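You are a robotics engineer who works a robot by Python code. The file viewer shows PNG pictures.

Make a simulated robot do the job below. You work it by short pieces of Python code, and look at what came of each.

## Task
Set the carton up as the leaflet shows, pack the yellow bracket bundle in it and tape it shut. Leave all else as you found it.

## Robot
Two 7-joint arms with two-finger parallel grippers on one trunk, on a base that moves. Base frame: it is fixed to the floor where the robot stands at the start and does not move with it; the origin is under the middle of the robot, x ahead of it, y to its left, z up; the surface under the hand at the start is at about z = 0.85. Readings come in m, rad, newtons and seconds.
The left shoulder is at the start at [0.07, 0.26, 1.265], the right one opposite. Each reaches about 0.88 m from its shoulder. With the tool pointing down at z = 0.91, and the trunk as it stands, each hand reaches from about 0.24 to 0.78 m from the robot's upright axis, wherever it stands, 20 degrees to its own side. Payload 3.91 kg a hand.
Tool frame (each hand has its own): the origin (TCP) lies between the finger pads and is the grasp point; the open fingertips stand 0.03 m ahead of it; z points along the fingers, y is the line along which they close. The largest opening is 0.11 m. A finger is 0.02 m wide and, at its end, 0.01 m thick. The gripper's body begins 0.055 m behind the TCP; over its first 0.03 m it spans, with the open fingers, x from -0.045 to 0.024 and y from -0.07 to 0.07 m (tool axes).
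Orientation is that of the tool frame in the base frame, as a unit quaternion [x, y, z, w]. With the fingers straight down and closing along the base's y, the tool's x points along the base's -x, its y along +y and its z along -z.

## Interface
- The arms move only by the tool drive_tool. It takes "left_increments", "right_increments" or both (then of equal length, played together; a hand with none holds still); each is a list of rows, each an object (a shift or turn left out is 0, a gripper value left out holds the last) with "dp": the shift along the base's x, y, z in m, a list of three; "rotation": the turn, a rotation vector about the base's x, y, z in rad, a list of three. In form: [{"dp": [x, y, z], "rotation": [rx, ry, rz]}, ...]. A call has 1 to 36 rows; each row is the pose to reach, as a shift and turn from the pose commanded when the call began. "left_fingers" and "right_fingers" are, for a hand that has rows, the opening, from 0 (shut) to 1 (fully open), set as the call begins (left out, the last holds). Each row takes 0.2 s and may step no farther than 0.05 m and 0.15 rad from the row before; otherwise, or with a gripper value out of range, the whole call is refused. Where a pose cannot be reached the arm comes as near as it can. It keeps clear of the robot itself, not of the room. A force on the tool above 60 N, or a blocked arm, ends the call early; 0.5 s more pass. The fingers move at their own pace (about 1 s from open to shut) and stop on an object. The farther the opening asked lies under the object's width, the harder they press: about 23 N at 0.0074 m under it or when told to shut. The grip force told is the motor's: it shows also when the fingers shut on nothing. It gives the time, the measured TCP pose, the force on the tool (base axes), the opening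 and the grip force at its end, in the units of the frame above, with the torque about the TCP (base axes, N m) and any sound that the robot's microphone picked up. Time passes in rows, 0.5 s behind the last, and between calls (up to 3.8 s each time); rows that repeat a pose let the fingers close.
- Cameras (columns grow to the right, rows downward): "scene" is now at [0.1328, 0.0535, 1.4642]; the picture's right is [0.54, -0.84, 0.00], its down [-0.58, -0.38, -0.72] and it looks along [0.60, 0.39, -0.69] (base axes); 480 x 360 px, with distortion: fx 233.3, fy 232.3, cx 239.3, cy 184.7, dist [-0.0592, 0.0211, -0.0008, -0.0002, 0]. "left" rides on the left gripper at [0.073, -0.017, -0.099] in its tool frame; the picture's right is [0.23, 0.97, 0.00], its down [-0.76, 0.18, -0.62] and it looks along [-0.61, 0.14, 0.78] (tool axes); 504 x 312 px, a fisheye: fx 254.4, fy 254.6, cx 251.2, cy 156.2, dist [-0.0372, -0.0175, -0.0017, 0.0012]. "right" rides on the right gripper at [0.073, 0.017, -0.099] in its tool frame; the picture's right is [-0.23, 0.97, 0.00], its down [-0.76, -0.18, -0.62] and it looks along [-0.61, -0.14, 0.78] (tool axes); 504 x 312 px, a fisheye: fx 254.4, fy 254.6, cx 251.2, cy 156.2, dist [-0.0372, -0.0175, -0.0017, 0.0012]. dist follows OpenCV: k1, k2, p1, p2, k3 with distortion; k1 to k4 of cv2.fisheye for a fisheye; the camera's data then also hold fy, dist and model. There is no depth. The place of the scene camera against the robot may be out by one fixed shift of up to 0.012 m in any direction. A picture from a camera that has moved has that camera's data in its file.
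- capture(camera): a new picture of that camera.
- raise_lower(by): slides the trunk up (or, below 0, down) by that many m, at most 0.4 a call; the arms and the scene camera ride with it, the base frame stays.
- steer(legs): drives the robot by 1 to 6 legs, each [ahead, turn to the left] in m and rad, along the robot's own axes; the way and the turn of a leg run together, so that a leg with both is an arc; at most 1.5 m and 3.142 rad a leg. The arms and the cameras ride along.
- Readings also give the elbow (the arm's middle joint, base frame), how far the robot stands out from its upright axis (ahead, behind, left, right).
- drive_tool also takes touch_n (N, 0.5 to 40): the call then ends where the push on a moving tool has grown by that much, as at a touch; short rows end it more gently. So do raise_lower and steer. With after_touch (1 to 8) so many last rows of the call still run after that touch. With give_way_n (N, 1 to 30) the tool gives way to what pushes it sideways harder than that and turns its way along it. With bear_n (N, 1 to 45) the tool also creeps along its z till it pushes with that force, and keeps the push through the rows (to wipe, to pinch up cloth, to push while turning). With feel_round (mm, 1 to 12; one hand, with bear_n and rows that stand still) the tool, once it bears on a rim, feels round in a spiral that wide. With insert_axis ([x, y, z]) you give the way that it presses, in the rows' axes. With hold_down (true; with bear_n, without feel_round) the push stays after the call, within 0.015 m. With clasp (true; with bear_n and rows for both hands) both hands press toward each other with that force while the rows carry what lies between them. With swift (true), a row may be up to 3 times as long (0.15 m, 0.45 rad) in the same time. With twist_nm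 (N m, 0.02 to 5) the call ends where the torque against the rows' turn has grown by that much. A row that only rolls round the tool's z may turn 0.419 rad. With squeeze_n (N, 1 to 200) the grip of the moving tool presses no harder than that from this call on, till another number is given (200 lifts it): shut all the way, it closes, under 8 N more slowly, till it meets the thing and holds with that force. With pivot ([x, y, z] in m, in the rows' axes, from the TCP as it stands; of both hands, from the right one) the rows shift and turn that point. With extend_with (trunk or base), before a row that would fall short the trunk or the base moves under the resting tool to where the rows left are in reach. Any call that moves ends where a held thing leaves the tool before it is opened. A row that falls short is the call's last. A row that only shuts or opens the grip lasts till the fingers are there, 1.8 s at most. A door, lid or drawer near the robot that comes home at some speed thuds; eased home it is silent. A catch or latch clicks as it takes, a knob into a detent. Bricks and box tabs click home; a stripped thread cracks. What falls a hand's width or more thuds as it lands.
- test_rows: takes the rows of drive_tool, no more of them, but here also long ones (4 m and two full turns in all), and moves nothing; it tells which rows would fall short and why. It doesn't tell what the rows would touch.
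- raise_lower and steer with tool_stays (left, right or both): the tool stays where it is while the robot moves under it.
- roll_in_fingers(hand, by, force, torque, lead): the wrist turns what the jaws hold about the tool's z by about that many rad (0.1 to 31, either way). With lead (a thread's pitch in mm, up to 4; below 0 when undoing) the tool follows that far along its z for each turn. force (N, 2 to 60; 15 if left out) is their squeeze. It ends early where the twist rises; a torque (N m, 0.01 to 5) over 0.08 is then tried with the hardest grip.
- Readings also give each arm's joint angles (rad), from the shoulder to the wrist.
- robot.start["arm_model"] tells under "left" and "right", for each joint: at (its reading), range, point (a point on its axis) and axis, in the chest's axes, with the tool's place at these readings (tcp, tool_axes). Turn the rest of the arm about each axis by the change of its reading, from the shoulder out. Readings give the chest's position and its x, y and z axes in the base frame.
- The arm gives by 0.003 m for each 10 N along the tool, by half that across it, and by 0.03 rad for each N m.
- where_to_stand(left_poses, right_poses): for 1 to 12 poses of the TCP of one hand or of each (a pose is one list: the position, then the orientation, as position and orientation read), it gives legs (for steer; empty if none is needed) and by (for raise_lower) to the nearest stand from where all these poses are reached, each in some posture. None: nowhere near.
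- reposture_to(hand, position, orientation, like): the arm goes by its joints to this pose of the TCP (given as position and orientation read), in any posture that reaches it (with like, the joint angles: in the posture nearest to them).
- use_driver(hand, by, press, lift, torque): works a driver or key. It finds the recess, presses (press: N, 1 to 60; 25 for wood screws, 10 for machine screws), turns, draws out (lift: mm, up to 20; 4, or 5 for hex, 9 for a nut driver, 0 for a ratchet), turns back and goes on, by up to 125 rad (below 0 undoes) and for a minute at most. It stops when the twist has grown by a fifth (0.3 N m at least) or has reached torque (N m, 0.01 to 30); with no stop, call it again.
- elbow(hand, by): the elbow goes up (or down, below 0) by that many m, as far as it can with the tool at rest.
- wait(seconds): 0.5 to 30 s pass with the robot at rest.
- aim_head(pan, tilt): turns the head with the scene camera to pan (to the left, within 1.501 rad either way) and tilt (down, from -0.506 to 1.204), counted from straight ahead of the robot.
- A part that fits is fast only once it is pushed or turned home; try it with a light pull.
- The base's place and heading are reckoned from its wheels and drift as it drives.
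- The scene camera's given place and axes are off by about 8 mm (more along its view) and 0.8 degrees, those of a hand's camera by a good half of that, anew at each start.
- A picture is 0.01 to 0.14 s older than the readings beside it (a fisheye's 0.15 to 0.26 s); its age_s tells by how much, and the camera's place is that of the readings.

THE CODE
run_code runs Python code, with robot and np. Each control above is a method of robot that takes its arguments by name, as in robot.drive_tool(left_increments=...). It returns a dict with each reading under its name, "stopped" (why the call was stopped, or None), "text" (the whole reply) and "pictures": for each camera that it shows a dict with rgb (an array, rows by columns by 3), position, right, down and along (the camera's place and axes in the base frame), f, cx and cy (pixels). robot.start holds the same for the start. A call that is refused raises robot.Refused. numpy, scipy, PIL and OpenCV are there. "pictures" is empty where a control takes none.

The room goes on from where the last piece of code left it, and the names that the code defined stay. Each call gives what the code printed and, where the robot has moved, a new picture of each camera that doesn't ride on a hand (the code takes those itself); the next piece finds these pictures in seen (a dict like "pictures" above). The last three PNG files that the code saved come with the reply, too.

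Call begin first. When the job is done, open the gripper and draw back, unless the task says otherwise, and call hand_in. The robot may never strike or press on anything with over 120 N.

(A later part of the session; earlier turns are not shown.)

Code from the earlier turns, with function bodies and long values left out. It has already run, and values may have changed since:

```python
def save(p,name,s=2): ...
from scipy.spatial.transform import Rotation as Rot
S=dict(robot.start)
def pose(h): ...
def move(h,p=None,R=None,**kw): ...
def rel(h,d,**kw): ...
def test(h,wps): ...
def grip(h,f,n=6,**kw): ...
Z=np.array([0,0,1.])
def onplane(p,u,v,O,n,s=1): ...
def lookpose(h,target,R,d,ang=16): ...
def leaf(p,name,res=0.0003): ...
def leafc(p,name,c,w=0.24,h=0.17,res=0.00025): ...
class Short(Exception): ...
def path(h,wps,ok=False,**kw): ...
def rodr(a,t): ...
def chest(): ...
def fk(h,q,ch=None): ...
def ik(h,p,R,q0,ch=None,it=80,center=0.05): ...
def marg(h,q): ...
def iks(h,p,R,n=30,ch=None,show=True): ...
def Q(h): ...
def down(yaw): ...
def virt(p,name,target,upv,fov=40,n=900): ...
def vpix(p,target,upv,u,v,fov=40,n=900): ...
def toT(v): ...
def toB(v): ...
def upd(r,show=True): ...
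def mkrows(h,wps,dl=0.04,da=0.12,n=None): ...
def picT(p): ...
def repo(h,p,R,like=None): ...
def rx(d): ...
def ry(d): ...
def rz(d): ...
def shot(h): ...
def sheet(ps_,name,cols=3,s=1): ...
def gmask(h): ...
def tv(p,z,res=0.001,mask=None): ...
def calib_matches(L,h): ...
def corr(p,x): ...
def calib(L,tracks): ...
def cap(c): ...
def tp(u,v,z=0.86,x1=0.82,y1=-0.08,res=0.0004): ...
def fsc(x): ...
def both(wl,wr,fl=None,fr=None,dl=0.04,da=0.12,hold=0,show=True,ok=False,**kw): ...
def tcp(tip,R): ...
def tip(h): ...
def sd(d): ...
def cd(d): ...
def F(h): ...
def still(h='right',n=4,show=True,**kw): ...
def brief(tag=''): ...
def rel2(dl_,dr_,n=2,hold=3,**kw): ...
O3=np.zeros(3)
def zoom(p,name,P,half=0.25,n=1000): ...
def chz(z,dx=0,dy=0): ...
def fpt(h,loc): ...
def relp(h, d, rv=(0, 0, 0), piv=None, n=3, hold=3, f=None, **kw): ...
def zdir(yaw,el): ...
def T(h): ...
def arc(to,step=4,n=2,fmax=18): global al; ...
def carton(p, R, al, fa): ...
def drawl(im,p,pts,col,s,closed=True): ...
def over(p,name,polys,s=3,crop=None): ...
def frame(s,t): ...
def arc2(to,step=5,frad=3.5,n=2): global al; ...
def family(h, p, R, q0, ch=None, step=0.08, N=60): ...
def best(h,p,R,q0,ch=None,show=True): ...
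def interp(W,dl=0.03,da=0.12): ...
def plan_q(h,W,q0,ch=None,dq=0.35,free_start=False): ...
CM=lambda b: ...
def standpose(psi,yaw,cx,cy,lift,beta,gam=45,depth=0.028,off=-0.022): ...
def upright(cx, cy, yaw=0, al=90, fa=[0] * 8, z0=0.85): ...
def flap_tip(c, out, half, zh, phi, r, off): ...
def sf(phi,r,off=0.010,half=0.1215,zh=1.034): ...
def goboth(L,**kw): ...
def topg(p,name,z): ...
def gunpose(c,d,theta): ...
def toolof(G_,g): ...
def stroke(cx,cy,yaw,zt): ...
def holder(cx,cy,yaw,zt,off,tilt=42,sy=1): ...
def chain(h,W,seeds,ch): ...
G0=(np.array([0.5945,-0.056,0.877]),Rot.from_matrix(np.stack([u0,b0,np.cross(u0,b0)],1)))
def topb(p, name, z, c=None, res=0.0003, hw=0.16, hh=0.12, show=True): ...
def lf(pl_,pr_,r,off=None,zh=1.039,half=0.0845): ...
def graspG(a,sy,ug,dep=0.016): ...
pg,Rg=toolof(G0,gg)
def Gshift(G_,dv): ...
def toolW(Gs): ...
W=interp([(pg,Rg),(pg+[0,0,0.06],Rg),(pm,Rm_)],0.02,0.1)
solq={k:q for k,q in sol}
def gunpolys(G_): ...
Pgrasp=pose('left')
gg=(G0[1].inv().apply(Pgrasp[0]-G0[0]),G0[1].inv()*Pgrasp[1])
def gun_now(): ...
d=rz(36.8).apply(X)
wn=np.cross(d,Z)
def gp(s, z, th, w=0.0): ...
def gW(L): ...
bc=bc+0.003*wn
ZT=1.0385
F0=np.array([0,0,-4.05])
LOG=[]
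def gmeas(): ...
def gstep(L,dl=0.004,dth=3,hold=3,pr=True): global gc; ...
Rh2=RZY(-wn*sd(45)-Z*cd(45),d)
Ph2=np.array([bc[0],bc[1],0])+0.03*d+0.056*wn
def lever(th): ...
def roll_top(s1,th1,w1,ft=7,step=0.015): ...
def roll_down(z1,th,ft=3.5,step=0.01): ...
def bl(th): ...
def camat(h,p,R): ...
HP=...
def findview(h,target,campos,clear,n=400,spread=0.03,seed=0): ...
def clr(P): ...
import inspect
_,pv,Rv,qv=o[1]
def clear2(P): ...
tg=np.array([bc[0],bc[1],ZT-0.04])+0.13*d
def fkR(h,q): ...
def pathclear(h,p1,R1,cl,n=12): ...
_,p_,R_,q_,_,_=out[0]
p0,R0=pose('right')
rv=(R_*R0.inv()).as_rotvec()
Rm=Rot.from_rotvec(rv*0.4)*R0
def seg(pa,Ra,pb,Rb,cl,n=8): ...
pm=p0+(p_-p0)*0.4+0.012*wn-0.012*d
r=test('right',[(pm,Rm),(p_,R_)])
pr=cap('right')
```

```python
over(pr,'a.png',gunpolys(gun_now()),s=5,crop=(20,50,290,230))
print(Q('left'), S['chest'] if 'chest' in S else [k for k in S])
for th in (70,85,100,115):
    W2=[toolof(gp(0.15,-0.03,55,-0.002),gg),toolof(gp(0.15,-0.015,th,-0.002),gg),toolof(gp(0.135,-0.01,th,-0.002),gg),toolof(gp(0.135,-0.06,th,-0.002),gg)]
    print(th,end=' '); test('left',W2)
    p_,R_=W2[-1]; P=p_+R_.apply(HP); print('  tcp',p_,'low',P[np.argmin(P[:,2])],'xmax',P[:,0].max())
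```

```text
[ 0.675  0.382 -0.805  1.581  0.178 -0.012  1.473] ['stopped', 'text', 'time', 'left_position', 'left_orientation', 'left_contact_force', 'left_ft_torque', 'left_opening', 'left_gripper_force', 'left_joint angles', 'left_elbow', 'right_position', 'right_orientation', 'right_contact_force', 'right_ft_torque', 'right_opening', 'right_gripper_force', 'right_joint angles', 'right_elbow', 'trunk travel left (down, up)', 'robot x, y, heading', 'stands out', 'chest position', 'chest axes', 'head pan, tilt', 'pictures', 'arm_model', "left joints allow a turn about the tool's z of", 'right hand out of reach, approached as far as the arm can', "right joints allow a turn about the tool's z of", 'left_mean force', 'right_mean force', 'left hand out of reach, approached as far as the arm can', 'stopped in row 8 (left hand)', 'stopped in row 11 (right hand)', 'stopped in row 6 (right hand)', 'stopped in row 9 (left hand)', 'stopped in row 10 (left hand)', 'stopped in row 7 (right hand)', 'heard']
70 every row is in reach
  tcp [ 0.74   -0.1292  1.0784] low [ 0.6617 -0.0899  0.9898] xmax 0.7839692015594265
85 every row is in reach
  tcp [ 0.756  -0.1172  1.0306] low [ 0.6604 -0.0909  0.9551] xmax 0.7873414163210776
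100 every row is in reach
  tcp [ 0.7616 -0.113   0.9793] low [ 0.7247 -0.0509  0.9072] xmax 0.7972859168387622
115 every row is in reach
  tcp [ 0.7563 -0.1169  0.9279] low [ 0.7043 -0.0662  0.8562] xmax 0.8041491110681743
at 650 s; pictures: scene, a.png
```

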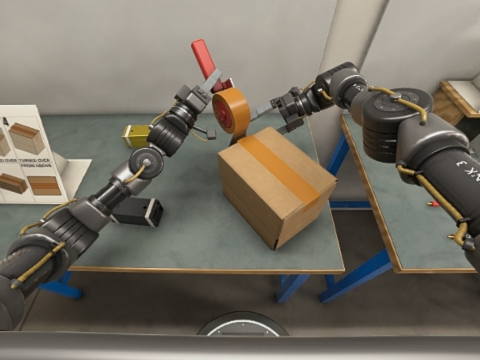

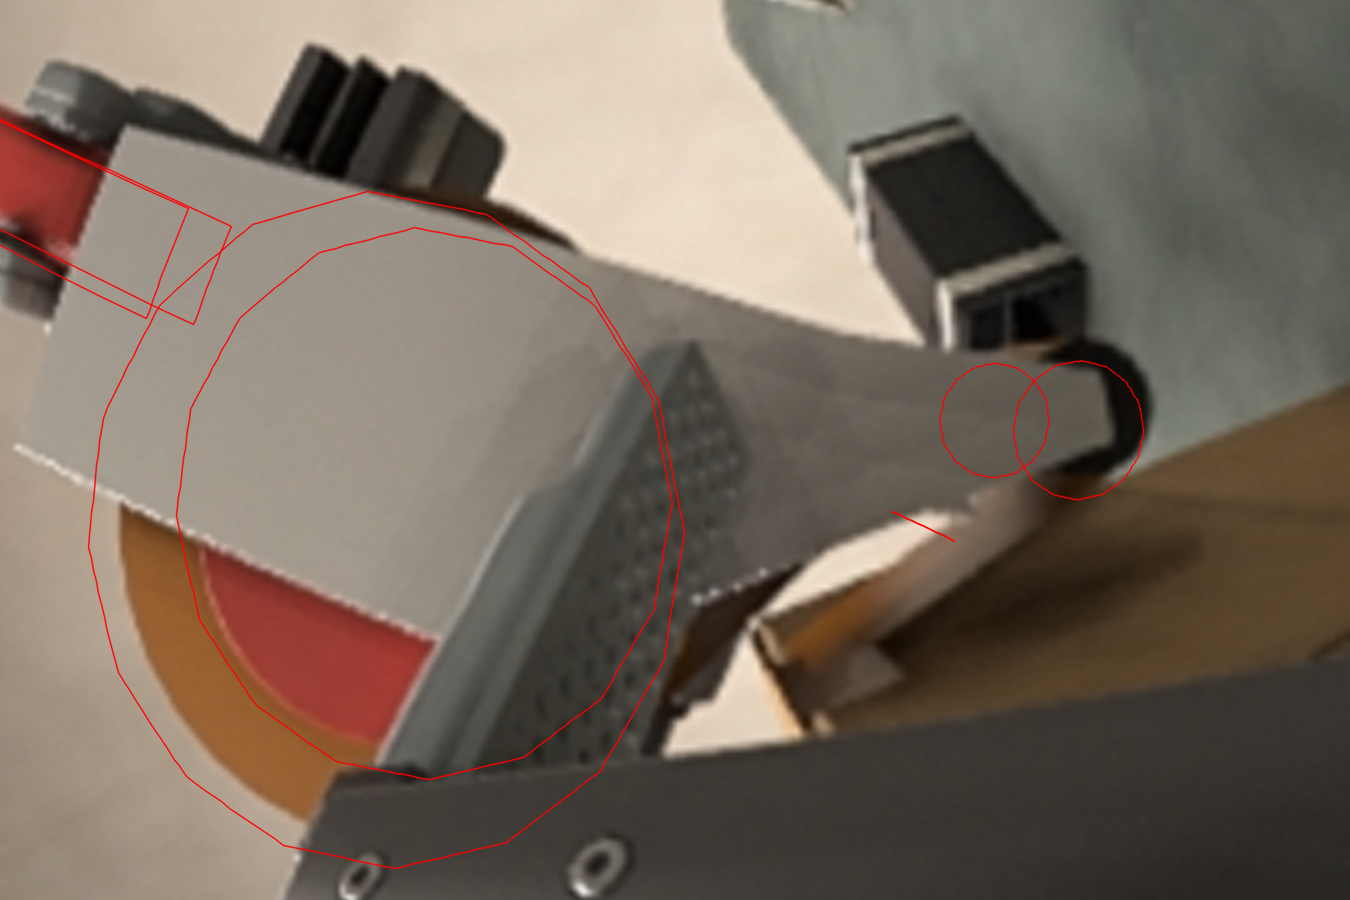

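```python
print(Ph2, (Ph2-bc)@d,(Ph2-bc)@wn)
ps=cap('scene'); topb(ps,'a.png',ZT)
def boxpoly(c=None,dd=None,zt=None,h=0.104,L=0.12225,Wd=0.0855):
    c=bc if c is None else c; dd=d if dd is None else dd; zt=ZT if zt is None else zt; ww=np.cross(dd,Z)
    P=lambda s,w,z: np.array([c[0],c[1],z])+s*dd+w*ww
    o=[[P(L,Wd,z),P(L,-Wd,z),P(-L,-Wd,z),P(-L,Wd,z)] for z in (zt,zt-h)]
    o+=[[P(a*L,b*Wd,zt),P(a*L,b*Wd,zt-h)] for a in(1,-1) for b in(1,-1)]
    return o
over(ps,'b.png',boxpoly(),s=6,crop=(200,110,360,260))
over(pr,'c.png',boxpoly(),s=4,crop=(130,100,420,230))
```

```text
[ 0.5593 -0.3492  0.    ] 0.030000000000000006 0.05600000000000005
at 650 s; pictures: a.png, b.png, c.png
```

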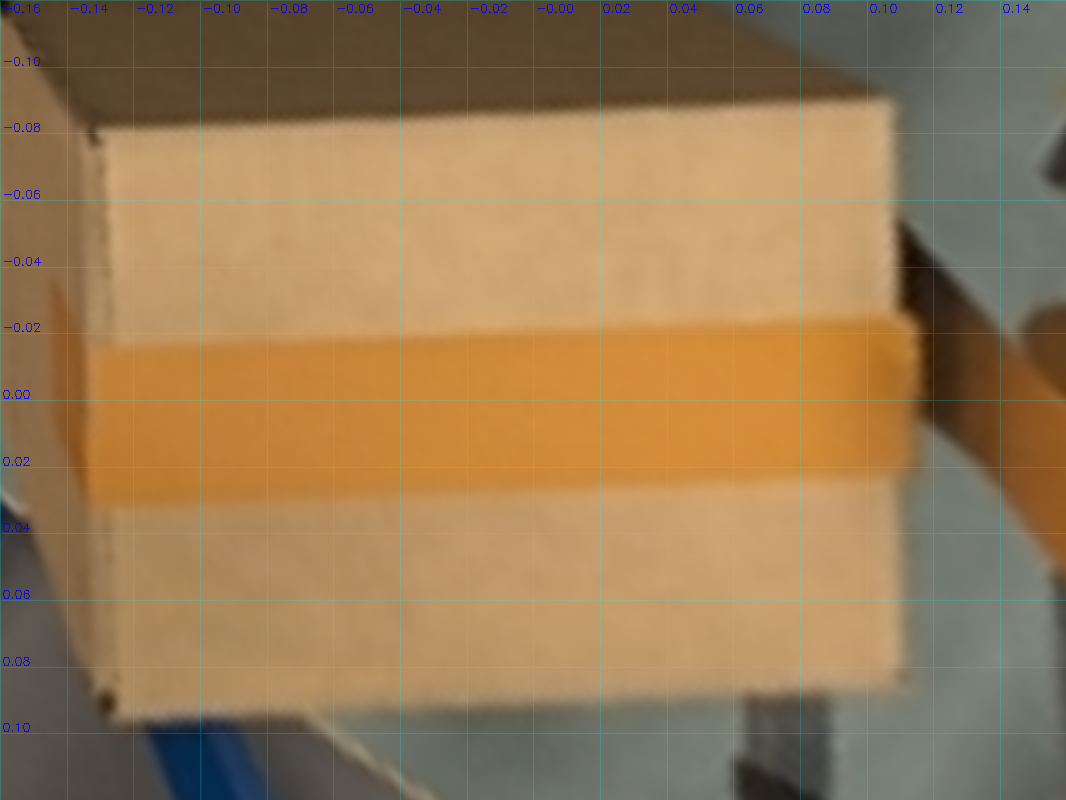

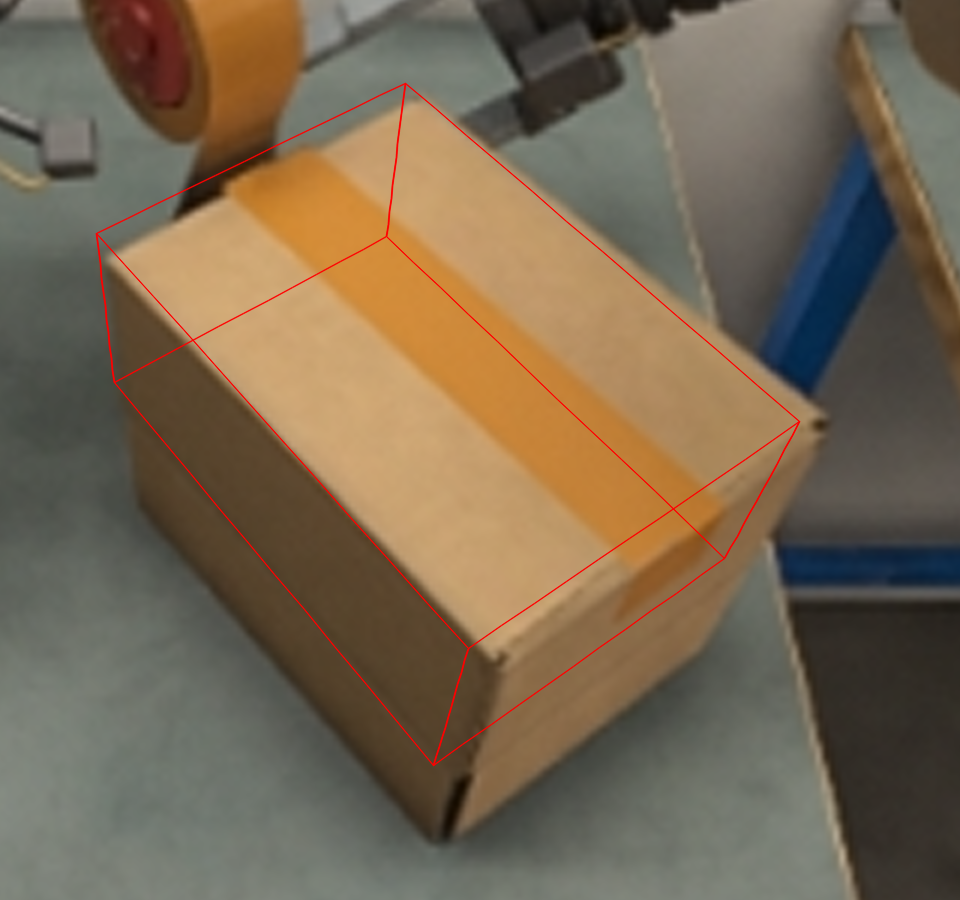

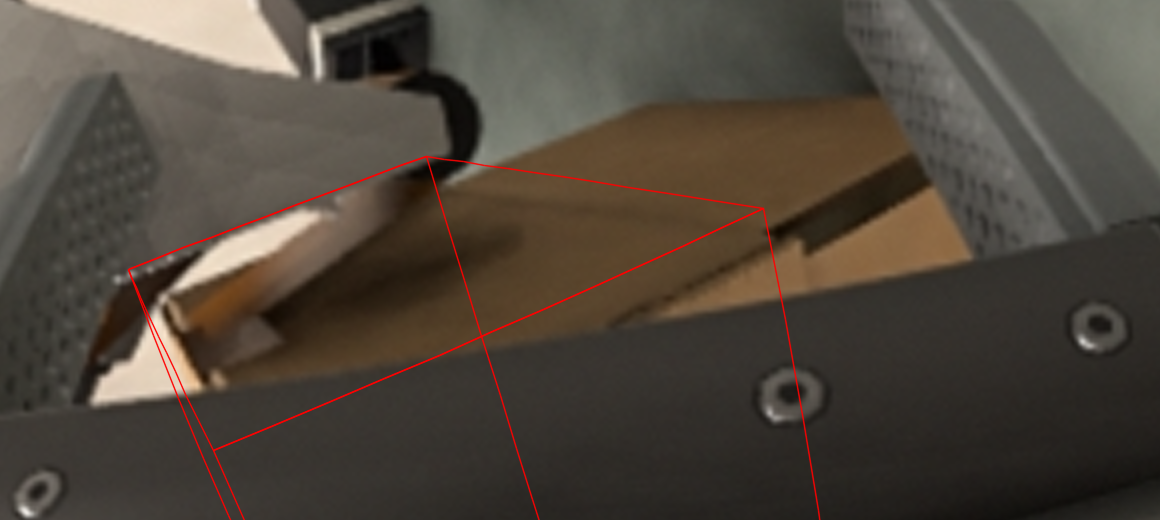

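```python
bc_old,d_old,wn_old=bc.copy(),d.copy(),wn.copy()
bc=bc+(-0.0088)*d+0.0028*wn; d=rz(2.1).apply(d); wn=np.cross(d,Z); Rh2=rz(2.1)*Rh2
Ph2=bc+0.03*d+0.056*wn
print(bc,d,gmeas())
grip('right',0.4)
path('right',[(pm,Rm),(pv,Rv)],dl=0.02,da=0.1)
ph=tcp(Ph2+Z*(ZT+0.035),Rh2); print(ph)
W3=[(np.array([0.66,-0.40,1.10]),Rot.from_rotvec((Rh2*Rv.inv()).as_rotvec()*0.6)*Rv),(ph,Rh2)]
r=test('right',W3)
if 'fall short' not in r['text']: path('right',W3,f=0.95)
```

```text
[ 0.4964 -0.3299  0.    ] [0.7782 0.628  0.    ] [ 0.1528 -0.0669 41.7893  0.001 ]
t=651.7 stop=None
 l p=[ 0.6933 -0.1646  1.1407] F=[ 0.2  0.7 -2.5] T=[ 0.18 -0.23 -0.03] op=0.0218 gf=22.5
 r p=[ 0.688  -0.3209  1.0007] F=[ 0.2 -0.8  1.2] T=[0.01 0.02 0.01] op=0.0440 gf=0.0
t=655.2 stop=None
 l p=[ 0.6933 -0.1646  1.1406] F=[ 1.  -0.1 -3.7] T=[ 0.19 -0.18 -0.01] op=0.0218 gf=23.1
 r p=[ 0.7474 -0.3639  1.0337] F=[1.1 0.2 0.4] T=[-0.01  0.02  0.01] op=0.0440 gf=0.0
[ 0.5682 -0.3711  1.0947]
every row is in reach
t=657.2 stop=None
 l p=[ 0.6932 -0.1647  1.1407] F=[-0.1 -0.3 -5.2] T=[ 0.21 -0.2   0.01] op=0.0218 gf=23.0
 r p=[ 0.5671 -0.3714  1.0961] F=[-0.6 -0.1 -0.9] T=[ 0.03  0.02 -0.04] op=0.1041 gf=0.0
at 657 s; pictures: scene
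```

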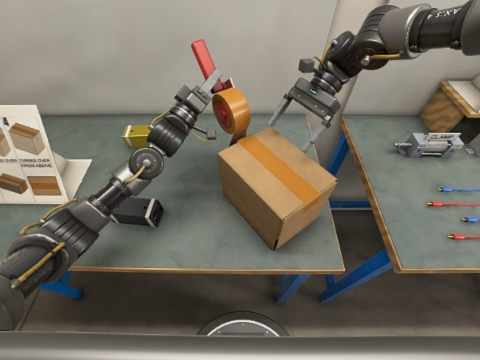

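```python
def press(h,dirv,ft,step=0.002,maxd=0.04,f0=None,fine=0.001):
    dirv=np.array(dirv,float); tot=0
    if f0 is None: still(h); f0=F(h)
    f=0
    while tot<maxd:
        st=step if f<1.5 else fine
        row={'dp':toB(dirv*st).tolist()}
        r=upd(robot.drive_tool(**{h+'_increments':[row]*3}),False); tot+=st
        f=-(F(h)-f0)@dirv
        if f>1: print('  %.4f F %.1f'%(tot,f),pose(h)[0])
        if f>ft or r['stopped']: break
    return f
move('right',tcp(Ph2+Z*(ZT+0.013),Rh2),Rh2)
press('right',-Z,9,f0=O3*0,maxd=0.02)
```

```text
t=657.9 stop=None
 l p=[ 0.6922 -0.1656  1.1409] F=[-0.   0.2 -3.6] T=[ 0.19 -0.19  0.  ] op=0.0218 gf=23.6
 r p=[ 0.5688 -0.3708  1.0718] F=[-0.3  0.3  0. ] T=[ 0.04 -0.02  0.  ] op=0.1041 gf=0.1
  0.0060 F 4.4 [ 0.5694 -0.3702  1.0669]
  0.0070 F 3.5 [ 0.5694 -0.3702  1.0669]
  0.0080 F 8.8 [ 0.5694 -0.3702  1.0667]
  0.0090 F 7.4 [ 0.5694 -0.3702  1.0667]
  0.0100 F 10.8 [ 0.5686 -0.3711  1.0654]
at 663 s; pictures: scene
```

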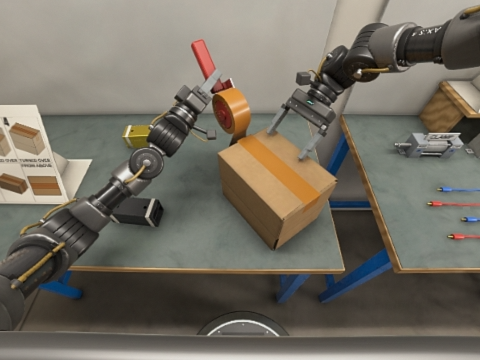

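```python
move('left',*toolof(gp(0.151,-0.062,48,0.0),gg),dl=0.004,da=0.05,hold=3); gc=np.array([0.151,-0.062,48,0.0])
gstep([(0.149,-0.04,66)],dl=0.005,dth=4)
gstep([(0.144,-0.012,92)],dl=0.005,dth=4)
fs=[]
for i in range(3):
    still('left'); fs.append(F('left'))
print(F0,np.mean(fs,0))
for s_ in (0.140,0.137,0.135,0.1335,0.132,0.1305,0.129,0.1275,0.126):
    f=gstep([(s_,-0.012,92)])
    if f@d>4.3: break
```

```text
t=665.3 stop=None
 l p=[ 0.7022 -0.1519  1.1337] F=[-0.1  0.1 -3.4] T=[ 0.23 -0.18  0.01] op=0.0218 gf=22.7
 r p=[ 0.5687 -0.3709  1.0654] F=[-0.1  0.8  9.7] T=[0.13 0.12 0.01] op=0.1041 gf=0.1
cmd 0.1490 -0.0400 66 | meas 0.1496 -0.0416 65.9 w-0.0005 | Fd -0.8 Fz 0.0 Fw -0.0 Tw 0.29 op 0.0218 | R Fd -0.4 Fz 10.0
cmd 0.1440 -0.0120 92 | meas 0.1438 -0.0114 92.2 w0.0002 | Fd 0.7 Fz 0.5 Fw 0.1 Tw 0.31 op 0.0218 | R Fd -0.0 Fz 10.3
t=670.1 stop=None
 l p=[ 0.755  -0.1084  1.055 ] F=[-0.9 -0.5 -4.6] T=[ 0.25 -0.23  0.  ] op=0.0218 gf=23.1
 r p=[ 0.5688 -0.3709  1.0654] F=[-0.   0.4  9.8] T=[0.12 0.11 0.03] op=0.1041 gf=0.1
t=671.0 stop=None
 l p=[ 0.755  -0.1084  1.0549] F=[-0.7  0.3 -4. ] T=[ 0.22 -0.23 -0.01] op=0.0218 gf=23.0
 r p=[ 0.5688 -0.3709  1.0654] F=[ 0.6 -0.3 10.5] T=[0.08 0.14 0.01] op=0.1041 gf=0.1
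t=671.9 stop=None
 l p=[ 0.755  -0.1084  1.0549] F=[-0.3 -0.4 -4.4] T=[ 0.25 -0.2   0.02] op=0.0218 gf=23.2
 r p=[ 0.5688 -0.3709  1.0654] F=[-0.8 -0.2 10.3] T=[0.12 0.12 0.  ] op=0.1041 gf=0.0
[ 0.    0.   -4.05] [-0.633  -0.1925 -4.3333]
cmd 0.1400 -0.0120 92 | meas 0.1401 -0.0114 92.2 w-0.0005 | Fd -0.1 Fz -0.4 Fw -0.3 Tw 0.30 op 0.0218 | R Fd 0.8 Fz 10.0
cmd 0.1370 -0.0120 92 | meas 0.1368 -0.0111 92.2 w-0.0006 | Fd -0.4 Fz -1.0 Fw -0.3 Tw 0.29 op 0.0218 | R Fd -0.4 Fz 9.9
cmd 0.1350 -0.0120 92 | meas 0.1333 -0.0115 92.2 w0.0007 | Fd -0.6 Fz -0.1 Fw 0.1 Tw 0.31 op 0.0218 | R Fd -0.3 Fz 9.9
cmd 0.1335 -0.0120 92 | meas 0.1338 -0.0109 92.2 w0.0009 | Fd -0.2 Fz -1.1 Fw 0.4 Tw 0.29 op 0.0218 | R Fd 0.4 Fz 10.3
cmd 0.1320 -0.0120 92 | meas 0.1322 -0.0102 92.2 w-0.0014 | Fd 1.7 Fz -0.2 Fw -0.1 Tw 0.34 op 0.0218 | R Fd 0.1 Fz 10.4
cmd 0.1305 -0.0120 92 | meas 0.1321 -0.0104 92.1 w-0.0014 | Fd 3.7 Fz -0.7 Fw 0.5 Tw 0.42 op 0.0218 | R Fd -0.3 Fz 11.1
cmd 0.1290 -0.0120 92 | meas 0.1309 -0.0112 92.1 w-0.0008 | Fd 3.1 Fz -0.5 Fw -0.7 Tw 0.39 op 0.0218 | R Fd -0.2 Fz 10.5
cmd 0.1275 -0.0120 92 | meas 0.1289 -0.0106 92.2 w-0.0004 | Fd 4.3 Fz 0.9 Fw -0.1 Tw 0.32 op 0.0218 | R Fd -0.5 Fz 11.7
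at 679 s; pictures: scene
```

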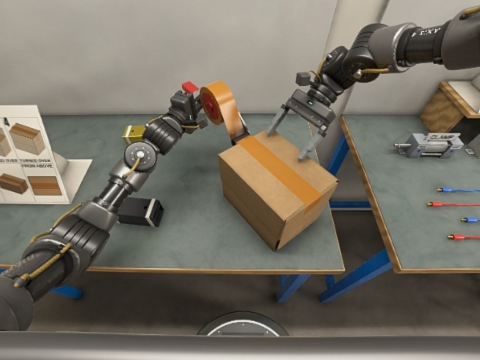

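```python
roll_down(-0.060,92,ft=4.2,step=0.008)
ps=cap('scene'); over(ps,'a.png',[],s=8,crop=(170,60,290,170))
```

```text
cmd 0.1276 -0.0200 92 | meas 0.1302 -0.0197 92.1 w-0.0000 | Fd 3.9 Fz 0.0 Fw 0.0 Tw 0.36 op 0.0218 | R Fd -0.6 Fz 10.2
cmd 0.1274 -0.0280 92 | meas 0.1290 -0.0272 92.2 w-0.0004 | Fd 4.2 Fz 0.5 Fw -0.2 Tw 0.33 op 0.0218 | R Fd -0.5 Fz 11.0
  > heard: rip
cmd 0.1274 -0.0360 92 | meas 0.1293 -0.0358 92.2 w-0.0011 | Fd 3.2 Fz 0.6 Fw 1.0 Tw 0.34 op 0.0218 | R Fd 0.5 Fz 9.8
cmd 0.1268 -0.0440 92 | meas 0.1282 -0.0428 92.2 w-0.0011 | Fd 3.1 Fz 0.2 Fw -0.3 Tw 0.38 op 0.0218 | R Fd -0.2 Fz 9.8
cmd 0.1261 -0.0520 92 | meas 0.1275 -0.0514 92.2 w-0.0006 | Fd 2.8 Fz -0.1 Fw 0.0 Tw 0.34 op 0.0218 | R Fd -0.3 Fz 11.3
  > heard: rip
cmd 0.1253 -0.0600 92 | meas 0.1277 -0.0590 92.2 w0.0013 | Fd 4.5 Fz -0.1 Fw -0.0 Tw 0.31 op 0.0218 | R Fd -1.5 Fz 10.8
at 687 s; pictures: scene, a.png
```

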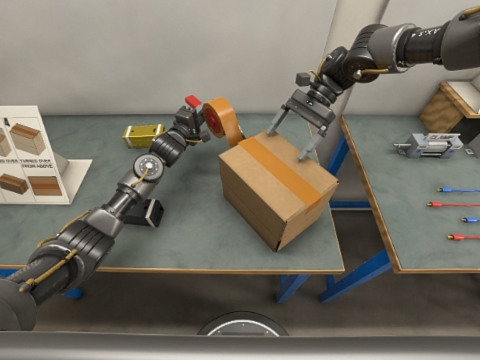

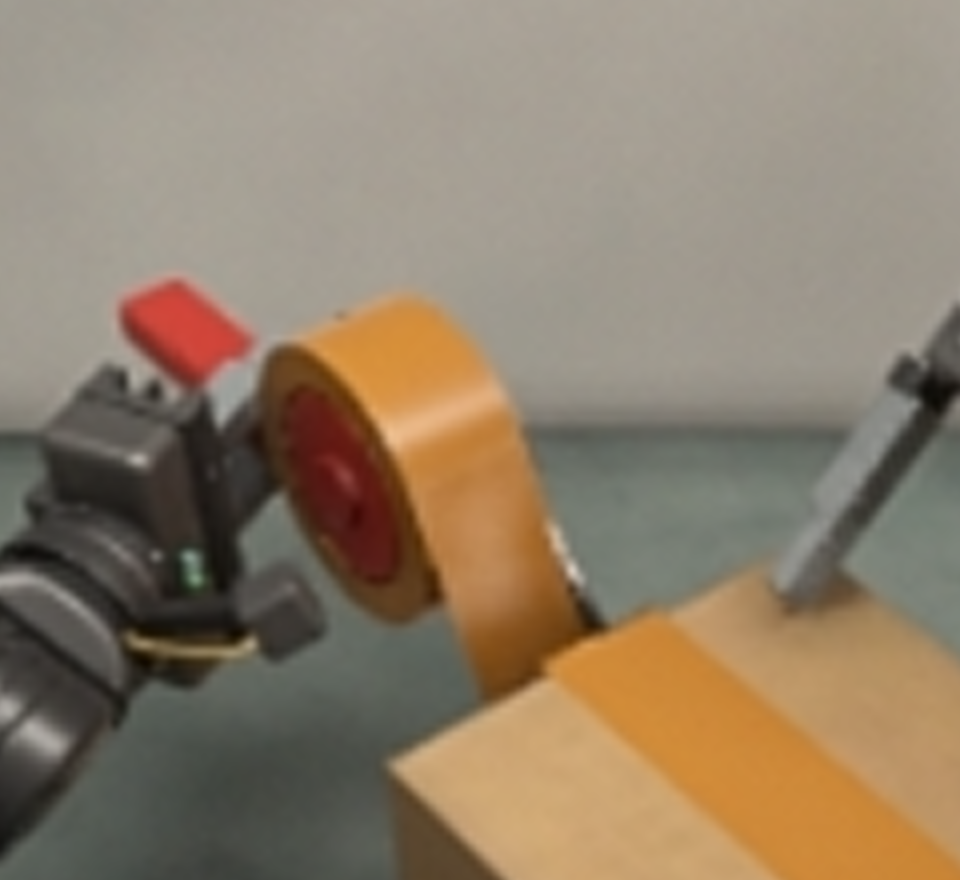

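```python
for th in (85,78,71,65,60,56,52,49):
    f=gstep([(gc[0],gc[1],th)],dth=3.5)
    if np.linalg.norm(f)>7: break
```

```text
cmd 0.1253 -0.0600 85 | meas 0.1274 -0.0599 85.1 w0.0010 | Fd 3.5 Fz -0.5 Fw -0.9 Tw 0.51 op 0.0218 | R Fd -0.1 Fz 10.3
cmd 0.1253 -0.0600 78 | meas 0.1258 -0.0592 77.9 w-0.0008 | Fd 2.3 Fz -0.5 Fw 0.5 Tw 0.55 op 0.0218 | R Fd -0.0 Fz 10.2
cmd 0.1253 -0.0600 71 | meas 0.1268 -0.0632 70.6 w0.0004 | Fd 2.4 Fz -0.6 Fw -0.1 Tw 0.56 op 0.0218 | R Fd -0.5 Fz 11.4
cmd 0.1253 -0.0600 65 | meas 0.1269 -0.0610 64.6 w0.0014 | Fd 2.8 Fz -0.2 Fw -0.7 Tw 0.61 op 0.0218 | R Fd -0.5 Fz 10.8
cmd 0.1253 -0.0600 60 | meas 0.1268 -0.0609 59.5 w0.0007 | Fd 3.0 Fz 0.1 Fw 0.4 Tw 0.63 op 0.0218 | R Fd -0.1 Fz 10.5
cmd 0.1253 -0.0600 56 | meas 0.1265 -0.0606 55.6 w0.0009 | Fd 2.8 Fz 0.1 Fw -1.0 Tw 0.74 op 0.0218 | R Fd -0.1 Fz 10.8
cmd 0.1253 -0.0600 52 | meas 0.1273 -0.0609 51.7 w-0.0002 | Fd 1.6 Fz 0.0 Fw 0.3 Tw 0.55 op 0.0218 | R Fd -0.5 Fz 10.7
cmd 0.1253 -0.0600 49 | meas 0.1271 -0.0607 48.5 w-0.0006 | Fd 2.9 Fz -0.8 Fw 0.2 Tw 0.69 op 0.0218 | R Fd 0.6 Fz 10.8
at 696 s; pictures: scene
```

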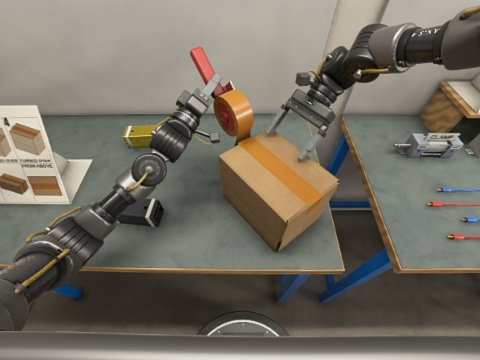

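```python
for th in (46,44,42,40,38,36,34,32,30):
    f=gstep([(gc[0],gc[1],th)],dth=2)
    if np.linalg.norm(f)>5.5: break
```

```text
cmd 0.1253 -0.0600 46 | meas 0.1276 -0.0607 45.9 w-0.0008 | Fd 1.4 Fz 1.1 Fw 0.1 Tw 0.63 op 0.0218 | R Fd -0.5 Fz 10.6
cmd 0.1253 -0.0600 44 | meas 0.1265 -0.0597 43.7 w-0.0007 | Fd 2.2 Fz -0.5 Fw 0.6 Tw 0.58 op 0.0218 | R Fd 0.6 Fz 11.0
cmd 0.1253 -0.0600 42 | meas 0.1266 -0.0609 41.7 w-0.0007 | Fd 3.7 Fz -0.2 Fw -0.5 Tw 0.68 op 0.0218 | R Fd -0.4 Fz 9.9
  > heard: snap
cmd 0.1253 -0.0600 40 | meas 0.1273 -0.0608 39.4 w-0.0014 | Fd 2.9 Fz 0.0 Fw 0.1 Tw 0.71 op 0.0219 | R Fd -0.4 Fz 11.4
cmd 0.1253 -0.0600 38 | meas 0.1286 -0.0595 37.6 w0.0012 | Fd 3.7 Fz -0.1 Fw 0.7 Tw 0.68 op 0.0219 | R Fd -1.5 Fz 10.6
cmd 0.1253 -0.0600 36 | meas 0.1281 -0.0599 35.7 w-0.0000 | Fd 5.1 Fz 2.3 Fw -0.2 Tw 0.69 op 0.0219 | R Fd -0.4 Fz 10.7
at 701 s; pictures: scene
```

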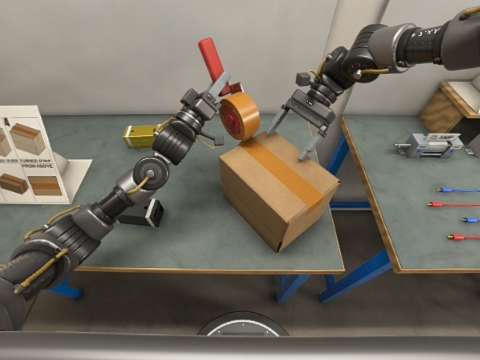

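```python
gstep([(0.131,-0.060,39)]); gstep([(0.15,-0.055,45)]); gstep([(0.185,-0.02,55)],dl=0.008)
rel('right',[0,0,0.03])
Wv=[(np.array([0.66,-0.40,1.10]),Rot.from_rotvec((Rh2*Rv.inv()).as_rotvec()*0.6)*Rv),(pv,Rv)]
path('right',Wv,f=0.95)
pr=cap('right'); save(pr,'a.png'); virt(pr,'b.png',np.array([bc[0],bc[1],ZT-0.04])+0.118*d,Z,fov=40)
```

```text
cmd 0.1310 -0.0600 39 | meas 0.1298 -0.0599 39.3 w0.0006 | Fd 0.9 Fz -0.2 Fw -0.2 Tw 0.27 op 0.0219 | R Fd -0.2 Fz 10.2
cmd 0.1500 -0.0550 45 | meas 0.1475 -0.0535 45.2 w-0.0015 | Fd -0.2 Fz 0.2 Fw 0.3 Tw 0.27 op 0.0219 | R Fd 0.6 Fz 10.6
cmd 0.1850 -0.0200 55 | meas 0.1852 -0.0189 55.2 w-0.0001 | Fd -1.3 Fz -1.0 Fw 0.3 Tw 0.32 op 0.0219 | R Fd 1.5 Fz 10.5
t=707.1 stop=None
 l p=[ 0.7442 -0.1174  1.1582] F=[ 0.5 -0.2 -4.5] T=[ 0.23 -0.21 -0.01] op=0.0219 gf=23.4
 r p=[ 0.5696 -0.3706  1.0926] F=[ 0.7  0.  -0.3] T=[-0.01  0.    0.03] op=0.1041 gf=0.0
t=708.9 stop=None
 l p=[ 0.7444 -0.1171  1.1578] F=[-0.1  0.7 -3.7] T=[ 0.2  -0.19  0.02] op=0.0219 gf=23.4
 r p=[ 0.7466 -0.3624  1.0331] F=[-0.2 -0.  -0.1] T=[ 0.01 -0.    0.02] op=0.1041 gf=0.1
at 709 s; pictures: scene, a.png, b.png
```

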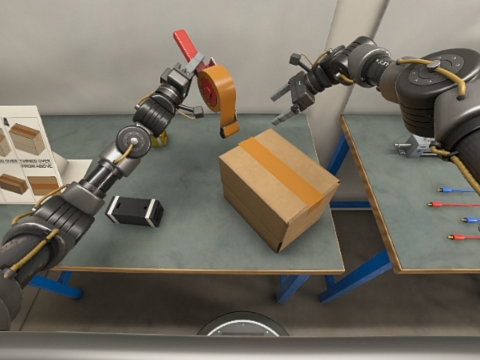

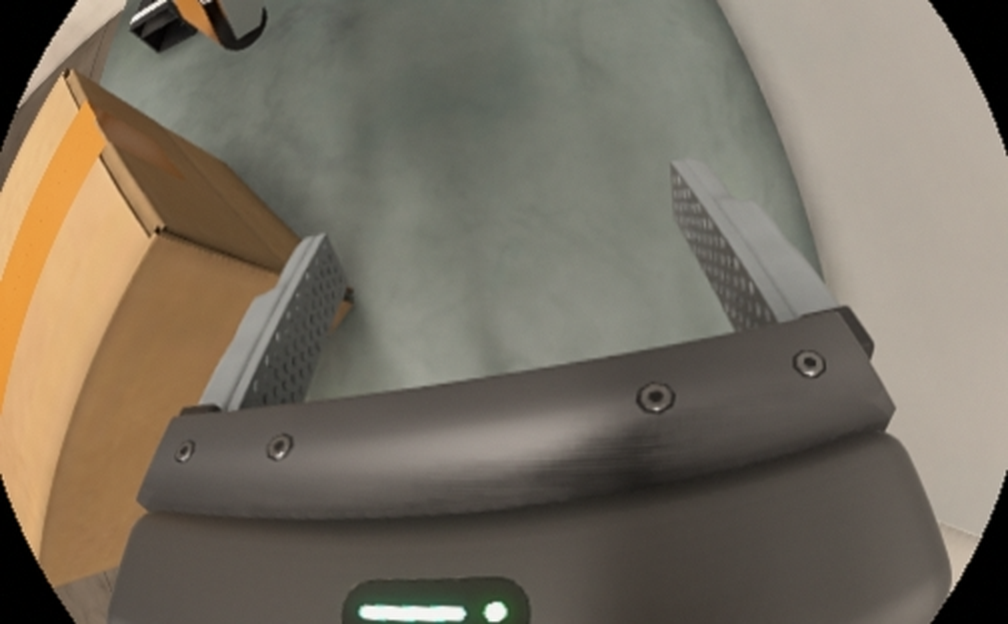

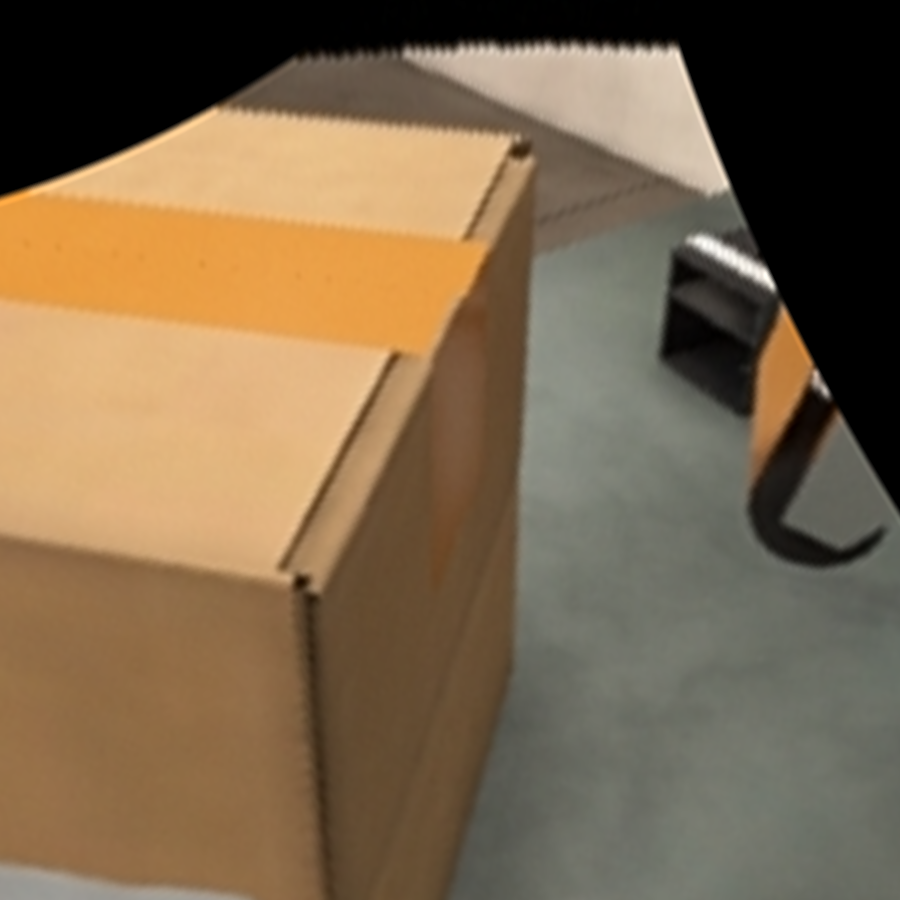

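```python
for i,(p_,R_) in enumerate(W): print(i,p_,R_.as_matrix()[:,2],R_.as_matrix()[:,1],solq[i] if i<len(solq) else '')
print(pg,Rg.as_matrix(),Pgrasp); print(G0[0],G0[1].as_matrix()); print(gg[0],gg[1].as_matrix())
print(toolof(G0,gg)[0],toolof(G0,gg)[1].as_matrix())
print(S['chest position'],S['trunk travel left (down, up)'],S['stands out'],Q('left'))
for j in robot.start['arm_model']['left']['joints'] if 'joints' in robot.start['arm_model']['left'] else [robot.start['arm_model']['left']]: print(j)
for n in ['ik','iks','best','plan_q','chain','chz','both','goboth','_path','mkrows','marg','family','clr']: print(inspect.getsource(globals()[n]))
```

```text
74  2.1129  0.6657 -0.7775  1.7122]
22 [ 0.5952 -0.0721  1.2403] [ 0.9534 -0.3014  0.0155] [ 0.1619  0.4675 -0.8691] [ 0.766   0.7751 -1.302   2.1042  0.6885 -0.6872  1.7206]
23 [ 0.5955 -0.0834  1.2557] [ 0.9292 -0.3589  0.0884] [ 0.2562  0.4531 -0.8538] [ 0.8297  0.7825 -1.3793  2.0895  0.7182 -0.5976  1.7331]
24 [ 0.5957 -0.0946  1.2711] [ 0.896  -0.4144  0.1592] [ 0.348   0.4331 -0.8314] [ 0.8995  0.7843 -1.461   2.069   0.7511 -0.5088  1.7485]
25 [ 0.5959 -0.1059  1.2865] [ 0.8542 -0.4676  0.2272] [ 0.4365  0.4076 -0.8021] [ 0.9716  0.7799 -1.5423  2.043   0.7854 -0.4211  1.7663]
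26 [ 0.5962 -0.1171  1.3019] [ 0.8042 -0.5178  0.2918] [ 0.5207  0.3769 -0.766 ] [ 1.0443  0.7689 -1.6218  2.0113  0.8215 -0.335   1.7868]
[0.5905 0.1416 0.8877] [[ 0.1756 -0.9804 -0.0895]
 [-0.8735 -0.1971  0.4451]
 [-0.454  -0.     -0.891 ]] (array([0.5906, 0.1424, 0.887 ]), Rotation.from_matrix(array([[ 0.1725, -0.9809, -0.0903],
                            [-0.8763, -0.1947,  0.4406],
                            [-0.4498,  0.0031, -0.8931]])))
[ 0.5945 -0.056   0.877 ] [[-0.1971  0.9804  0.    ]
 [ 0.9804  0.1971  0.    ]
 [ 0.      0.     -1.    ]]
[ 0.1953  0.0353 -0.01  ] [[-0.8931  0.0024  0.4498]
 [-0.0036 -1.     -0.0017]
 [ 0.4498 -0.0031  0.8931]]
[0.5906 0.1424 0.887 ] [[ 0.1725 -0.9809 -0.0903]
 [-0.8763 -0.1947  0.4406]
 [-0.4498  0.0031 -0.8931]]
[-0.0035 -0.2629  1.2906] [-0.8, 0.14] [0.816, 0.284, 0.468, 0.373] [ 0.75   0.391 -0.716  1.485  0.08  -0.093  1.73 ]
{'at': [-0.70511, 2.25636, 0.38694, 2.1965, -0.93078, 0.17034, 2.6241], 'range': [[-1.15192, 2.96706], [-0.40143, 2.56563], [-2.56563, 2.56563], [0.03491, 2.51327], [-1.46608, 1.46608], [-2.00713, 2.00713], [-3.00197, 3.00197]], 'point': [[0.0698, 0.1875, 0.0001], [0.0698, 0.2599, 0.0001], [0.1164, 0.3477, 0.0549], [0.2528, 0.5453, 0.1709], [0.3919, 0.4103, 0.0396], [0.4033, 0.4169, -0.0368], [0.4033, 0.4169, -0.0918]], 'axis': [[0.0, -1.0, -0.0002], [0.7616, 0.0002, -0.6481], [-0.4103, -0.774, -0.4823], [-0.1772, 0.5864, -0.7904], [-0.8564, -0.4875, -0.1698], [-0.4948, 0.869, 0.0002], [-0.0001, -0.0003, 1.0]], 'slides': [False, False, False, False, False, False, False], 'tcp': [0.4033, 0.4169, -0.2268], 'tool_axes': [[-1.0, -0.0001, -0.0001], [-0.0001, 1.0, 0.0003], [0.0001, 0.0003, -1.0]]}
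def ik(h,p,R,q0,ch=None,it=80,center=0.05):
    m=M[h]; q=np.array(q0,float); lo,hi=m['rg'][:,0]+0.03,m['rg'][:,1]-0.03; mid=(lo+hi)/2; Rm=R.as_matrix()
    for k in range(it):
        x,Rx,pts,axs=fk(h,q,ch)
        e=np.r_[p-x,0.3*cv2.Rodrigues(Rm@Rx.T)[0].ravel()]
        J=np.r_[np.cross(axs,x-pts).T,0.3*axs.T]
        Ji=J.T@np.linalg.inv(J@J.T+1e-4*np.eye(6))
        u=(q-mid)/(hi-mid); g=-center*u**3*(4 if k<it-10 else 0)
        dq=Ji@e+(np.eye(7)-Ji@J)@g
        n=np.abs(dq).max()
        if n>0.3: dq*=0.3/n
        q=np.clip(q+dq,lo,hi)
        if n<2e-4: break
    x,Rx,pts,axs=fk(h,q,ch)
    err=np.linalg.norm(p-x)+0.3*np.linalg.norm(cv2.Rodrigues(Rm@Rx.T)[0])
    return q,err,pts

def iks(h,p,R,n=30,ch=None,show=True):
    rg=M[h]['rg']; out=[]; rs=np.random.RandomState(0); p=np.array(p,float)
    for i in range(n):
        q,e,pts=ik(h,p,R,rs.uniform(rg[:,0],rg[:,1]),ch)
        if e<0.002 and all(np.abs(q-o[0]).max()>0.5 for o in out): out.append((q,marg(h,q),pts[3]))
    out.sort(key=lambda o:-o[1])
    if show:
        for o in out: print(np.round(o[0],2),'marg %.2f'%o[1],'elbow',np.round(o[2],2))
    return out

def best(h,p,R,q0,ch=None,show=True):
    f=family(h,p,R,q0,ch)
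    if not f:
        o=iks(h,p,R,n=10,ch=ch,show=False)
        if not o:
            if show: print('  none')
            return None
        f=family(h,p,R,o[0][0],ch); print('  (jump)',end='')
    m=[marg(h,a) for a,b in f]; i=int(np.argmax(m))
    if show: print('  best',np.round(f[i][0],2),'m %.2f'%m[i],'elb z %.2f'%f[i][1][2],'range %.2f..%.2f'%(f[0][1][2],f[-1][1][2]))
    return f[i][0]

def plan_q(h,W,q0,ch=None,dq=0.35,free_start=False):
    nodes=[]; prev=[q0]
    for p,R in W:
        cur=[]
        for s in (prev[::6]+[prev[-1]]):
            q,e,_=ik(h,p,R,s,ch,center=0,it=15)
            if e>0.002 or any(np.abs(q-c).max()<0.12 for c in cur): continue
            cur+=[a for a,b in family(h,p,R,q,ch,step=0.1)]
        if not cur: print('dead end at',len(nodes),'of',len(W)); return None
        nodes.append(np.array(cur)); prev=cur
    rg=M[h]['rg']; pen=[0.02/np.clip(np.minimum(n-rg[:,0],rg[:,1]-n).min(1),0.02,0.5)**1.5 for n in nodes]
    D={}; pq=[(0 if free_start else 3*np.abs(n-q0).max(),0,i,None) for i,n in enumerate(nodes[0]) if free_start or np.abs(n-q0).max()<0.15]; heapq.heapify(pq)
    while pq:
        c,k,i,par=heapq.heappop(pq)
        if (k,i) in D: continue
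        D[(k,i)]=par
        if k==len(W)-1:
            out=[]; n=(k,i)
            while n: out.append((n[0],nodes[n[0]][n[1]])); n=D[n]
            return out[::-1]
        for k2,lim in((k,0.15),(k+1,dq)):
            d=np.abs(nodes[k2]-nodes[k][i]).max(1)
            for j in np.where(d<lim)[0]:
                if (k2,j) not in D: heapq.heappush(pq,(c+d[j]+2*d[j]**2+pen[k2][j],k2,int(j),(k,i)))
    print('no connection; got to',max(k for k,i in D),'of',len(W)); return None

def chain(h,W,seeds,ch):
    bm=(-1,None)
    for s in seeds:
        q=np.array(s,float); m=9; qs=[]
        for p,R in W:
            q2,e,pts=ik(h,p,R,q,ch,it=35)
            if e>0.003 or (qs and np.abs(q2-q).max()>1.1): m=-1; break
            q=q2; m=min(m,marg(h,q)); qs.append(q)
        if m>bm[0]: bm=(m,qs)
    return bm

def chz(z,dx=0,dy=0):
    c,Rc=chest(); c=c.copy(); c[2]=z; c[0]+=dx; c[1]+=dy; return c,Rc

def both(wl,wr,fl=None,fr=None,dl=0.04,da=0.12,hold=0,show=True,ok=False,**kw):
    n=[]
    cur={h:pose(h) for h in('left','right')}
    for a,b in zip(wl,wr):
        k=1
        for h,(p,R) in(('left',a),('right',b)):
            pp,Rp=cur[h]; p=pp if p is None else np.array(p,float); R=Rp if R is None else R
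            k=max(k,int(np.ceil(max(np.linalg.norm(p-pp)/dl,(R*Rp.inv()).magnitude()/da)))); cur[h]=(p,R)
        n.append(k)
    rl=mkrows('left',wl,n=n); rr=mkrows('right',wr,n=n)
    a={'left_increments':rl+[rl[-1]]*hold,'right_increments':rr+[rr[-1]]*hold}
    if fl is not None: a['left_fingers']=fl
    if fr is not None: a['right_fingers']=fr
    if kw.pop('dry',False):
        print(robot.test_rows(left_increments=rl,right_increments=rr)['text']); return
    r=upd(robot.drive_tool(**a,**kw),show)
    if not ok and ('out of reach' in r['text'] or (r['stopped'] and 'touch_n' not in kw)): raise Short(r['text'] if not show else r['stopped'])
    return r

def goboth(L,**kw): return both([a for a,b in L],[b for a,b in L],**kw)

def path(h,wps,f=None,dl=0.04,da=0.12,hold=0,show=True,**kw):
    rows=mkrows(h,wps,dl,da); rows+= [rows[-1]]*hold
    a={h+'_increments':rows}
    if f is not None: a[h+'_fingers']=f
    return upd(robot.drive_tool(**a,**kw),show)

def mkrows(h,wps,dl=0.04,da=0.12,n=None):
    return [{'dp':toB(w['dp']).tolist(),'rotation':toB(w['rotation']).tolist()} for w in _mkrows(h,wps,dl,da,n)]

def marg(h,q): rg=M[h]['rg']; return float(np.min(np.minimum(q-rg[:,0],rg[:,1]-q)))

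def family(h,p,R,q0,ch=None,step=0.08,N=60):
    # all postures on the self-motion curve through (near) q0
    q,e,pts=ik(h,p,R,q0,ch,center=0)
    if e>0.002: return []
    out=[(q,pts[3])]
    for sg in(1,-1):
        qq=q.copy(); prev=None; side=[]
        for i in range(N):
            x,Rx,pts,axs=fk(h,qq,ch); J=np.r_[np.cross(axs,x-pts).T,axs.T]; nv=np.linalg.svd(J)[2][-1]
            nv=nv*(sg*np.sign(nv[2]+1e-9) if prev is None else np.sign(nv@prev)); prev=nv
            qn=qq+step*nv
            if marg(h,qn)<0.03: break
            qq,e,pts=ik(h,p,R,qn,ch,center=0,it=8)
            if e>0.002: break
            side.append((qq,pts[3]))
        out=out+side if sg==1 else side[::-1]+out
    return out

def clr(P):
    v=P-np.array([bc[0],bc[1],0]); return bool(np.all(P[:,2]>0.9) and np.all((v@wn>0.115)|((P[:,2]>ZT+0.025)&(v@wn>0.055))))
at 709 s; pictures: none, as the robot has not moved
```

```python
for i in (0,1,2,3,4,6,8,10,12,14,16,18,20): print(i,W[i][0],W[i][1].as_matrix()[:,2],solq[i])
path('right',[(np.array([0.66,-0.42,1.10]),pose('right')[1]),(np.array([0.55,-0.50,1.12]),Rh2)])
upd(robot.raise_lower(by=0.13)); print(S['chest position'],Q('left'))
test('left',[W[i] for i in (24,22,20,18,16,14,12,10,8,6,4,3,0)])
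```

```text
0 [0.5905 0.1416 0.8877] [-0.0895  0.4451 -0.891 ] [ 0.6537  0.2395 -0.4273  0.8073  0.0154 -1.5392  1.9219]
1 [0.5905 0.1416 0.9077] [-0.0895  0.4451 -0.891 ] [ 0.6378  0.2535 -0.4215  0.9021  0.0695 -1.6143  1.8621]
2 [0.5905 0.1416 0.9277] [-0.0895  0.4451 -0.891 ] [ 0.6306  0.2672 -0.426   0.9815  0.1301 -1.6825  1.8009]
3 [0.5905 0.1416 0.9477] [-0.0895  0.4451 -0.891 ] [ 0.6283  0.2833 -0.4163  1.0541  0.1101 -1.747   1.8058]
4 [0.5907 0.1304 0.9631] [ 0.0064  0.446  -0.895 ] [ 0.5849  0.3098 -0.4724  1.2025  0.2571 -1.7552  1.6966]
6 [0.5912 0.1079 0.9939] [ 0.1968  0.4303 -0.881 ] [ 0.5155  0.3598 -0.5045  1.4523  0.2588 -1.733   1.7066]
8 [0.5917 0.0854 1.0247] [ 0.3796  0.3918 -0.8381] [ 0.479   0.4133 -0.5792  1.6407  0.3632 -1.6763  1.6505]
10 [0.5922 0.0629 1.0555] [ 0.5476  0.332  -0.7681] [ 0.4588  0.4657 -0.6489  1.7919  0.4357 -1.5912  1.6207]
12 [0.5927 0.0404 1.0863] [ 0.6945  0.2532 -0.6735] [ 0.4469  0.5168 -0.7028  1.9136  0.4436 -1.4809  1.6377]
14 [0.5932 0.0179 1.1171] [ 0.8145  0.1585 -0.5581] [ 0.4654  0.5913 -0.7825  2.0069  0.3975 -1.3526  1.7328]
16 [ 0.5937 -0.0046  1.1479] [ 0.9032  0.0514 -0.4262] [ 0.5223  0.6612 -0.9242  2.0683  0.5024 -1.2059  1.72  ]
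18 [ 0.5942 -0.0271  1.1787] [ 0.957  -0.0639 -0.2829] [ 0.5836  0.7099 -1.0455  2.1043  0.583  -1.0415  1.7022]
20 [ 0.5947 -0.0496  1.2095] [ 0.974  -0.1831 -0.1338] [ 0.6836  0.7557 -1.1998  2.1156  0.6567 -0.8688  1.7121]
t=711.5 stop=None
 l p=[ 0.7444 -0.1193  1.1583] F=[-0.   0.2 -4.7] T=[ 0.22 -0.22 -0.01] op=0.0219 gf=23.1
 r p=[ 0.5491 -0.5028  1.1207] F=[-0.5 -0.6  0.2] T=[-0.01 -0.02  0.01] op=0.1041 gf=0.0
t=713.7 stop=None
 l p=[ 0.7445 -0.1186  1.2871] F=[ 0.6 -0.4 -3.7] T=[ 0.21 -0.24  0.01] op=0.0219 gf=23.1
 r p=[ 0.5494 -0.502   1.2486] F=[0.7 0.5 0.8] T=[-0.03 -0.03  0.02] op=0.1041 gf=0.1
[-0.0047 -0.2649  1.4193] [ 0.752  0.391 -0.719  1.485  0.082 -0.094  1.73 ]
every row is in reach
at 714 s; pictures: scene
```

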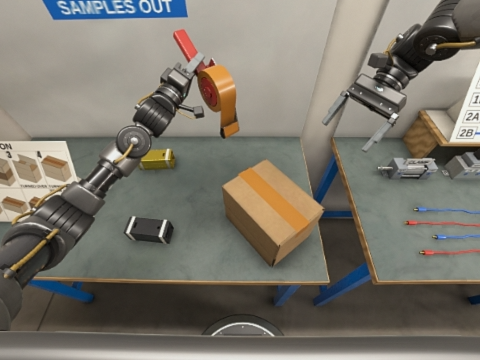

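```python
path('left',[W[i] for i in (24,22,20,18,16,14,12)]); print(Q('left'))
path('left',[W[i] for i in (10,8,6,4,3)],dl=0.025,da=0.08,hold=3); print(Q('left'))
ps=cap('scene'); over(ps,'a.png',gunpolys(gun_now()),s=5,crop=(60,100,260,260))
```

```text
t=718.0 stop=None
 l p=[0.5915 0.0408 1.0882] F=[-0.4 -0.2 -3.9] T=[ 0.31 -0.03  0.  ] op=0.0218 gf=23.1
 r p=[ 0.5497 -0.501   1.2496] F=[-0.4 -0.4  0. ] T=[-0.   -0.01  0.01] op=0.1041 gf=0.1
[ 0.466  0.513 -0.752  1.915  0.623 -1.496  1.494]
t=721.7 stop=None
 l p=[0.5907 0.1427 0.9488] F=[-0.1 -0.2 -4.1] T=[ 0.28  0.16 -0.01] op=0.0218 gf=23.5
 r p=[ 0.5496 -0.5008  1.2497] F=[-0.3 -0.3 -0.2] T=[-0.02 -0.04 -0.01] op=0.1041 gf=0.2
[ 0.651  0.271 -0.531  1.007  0.545 -1.745  1.463]
at 722 s; pictures: scene, a.png
```

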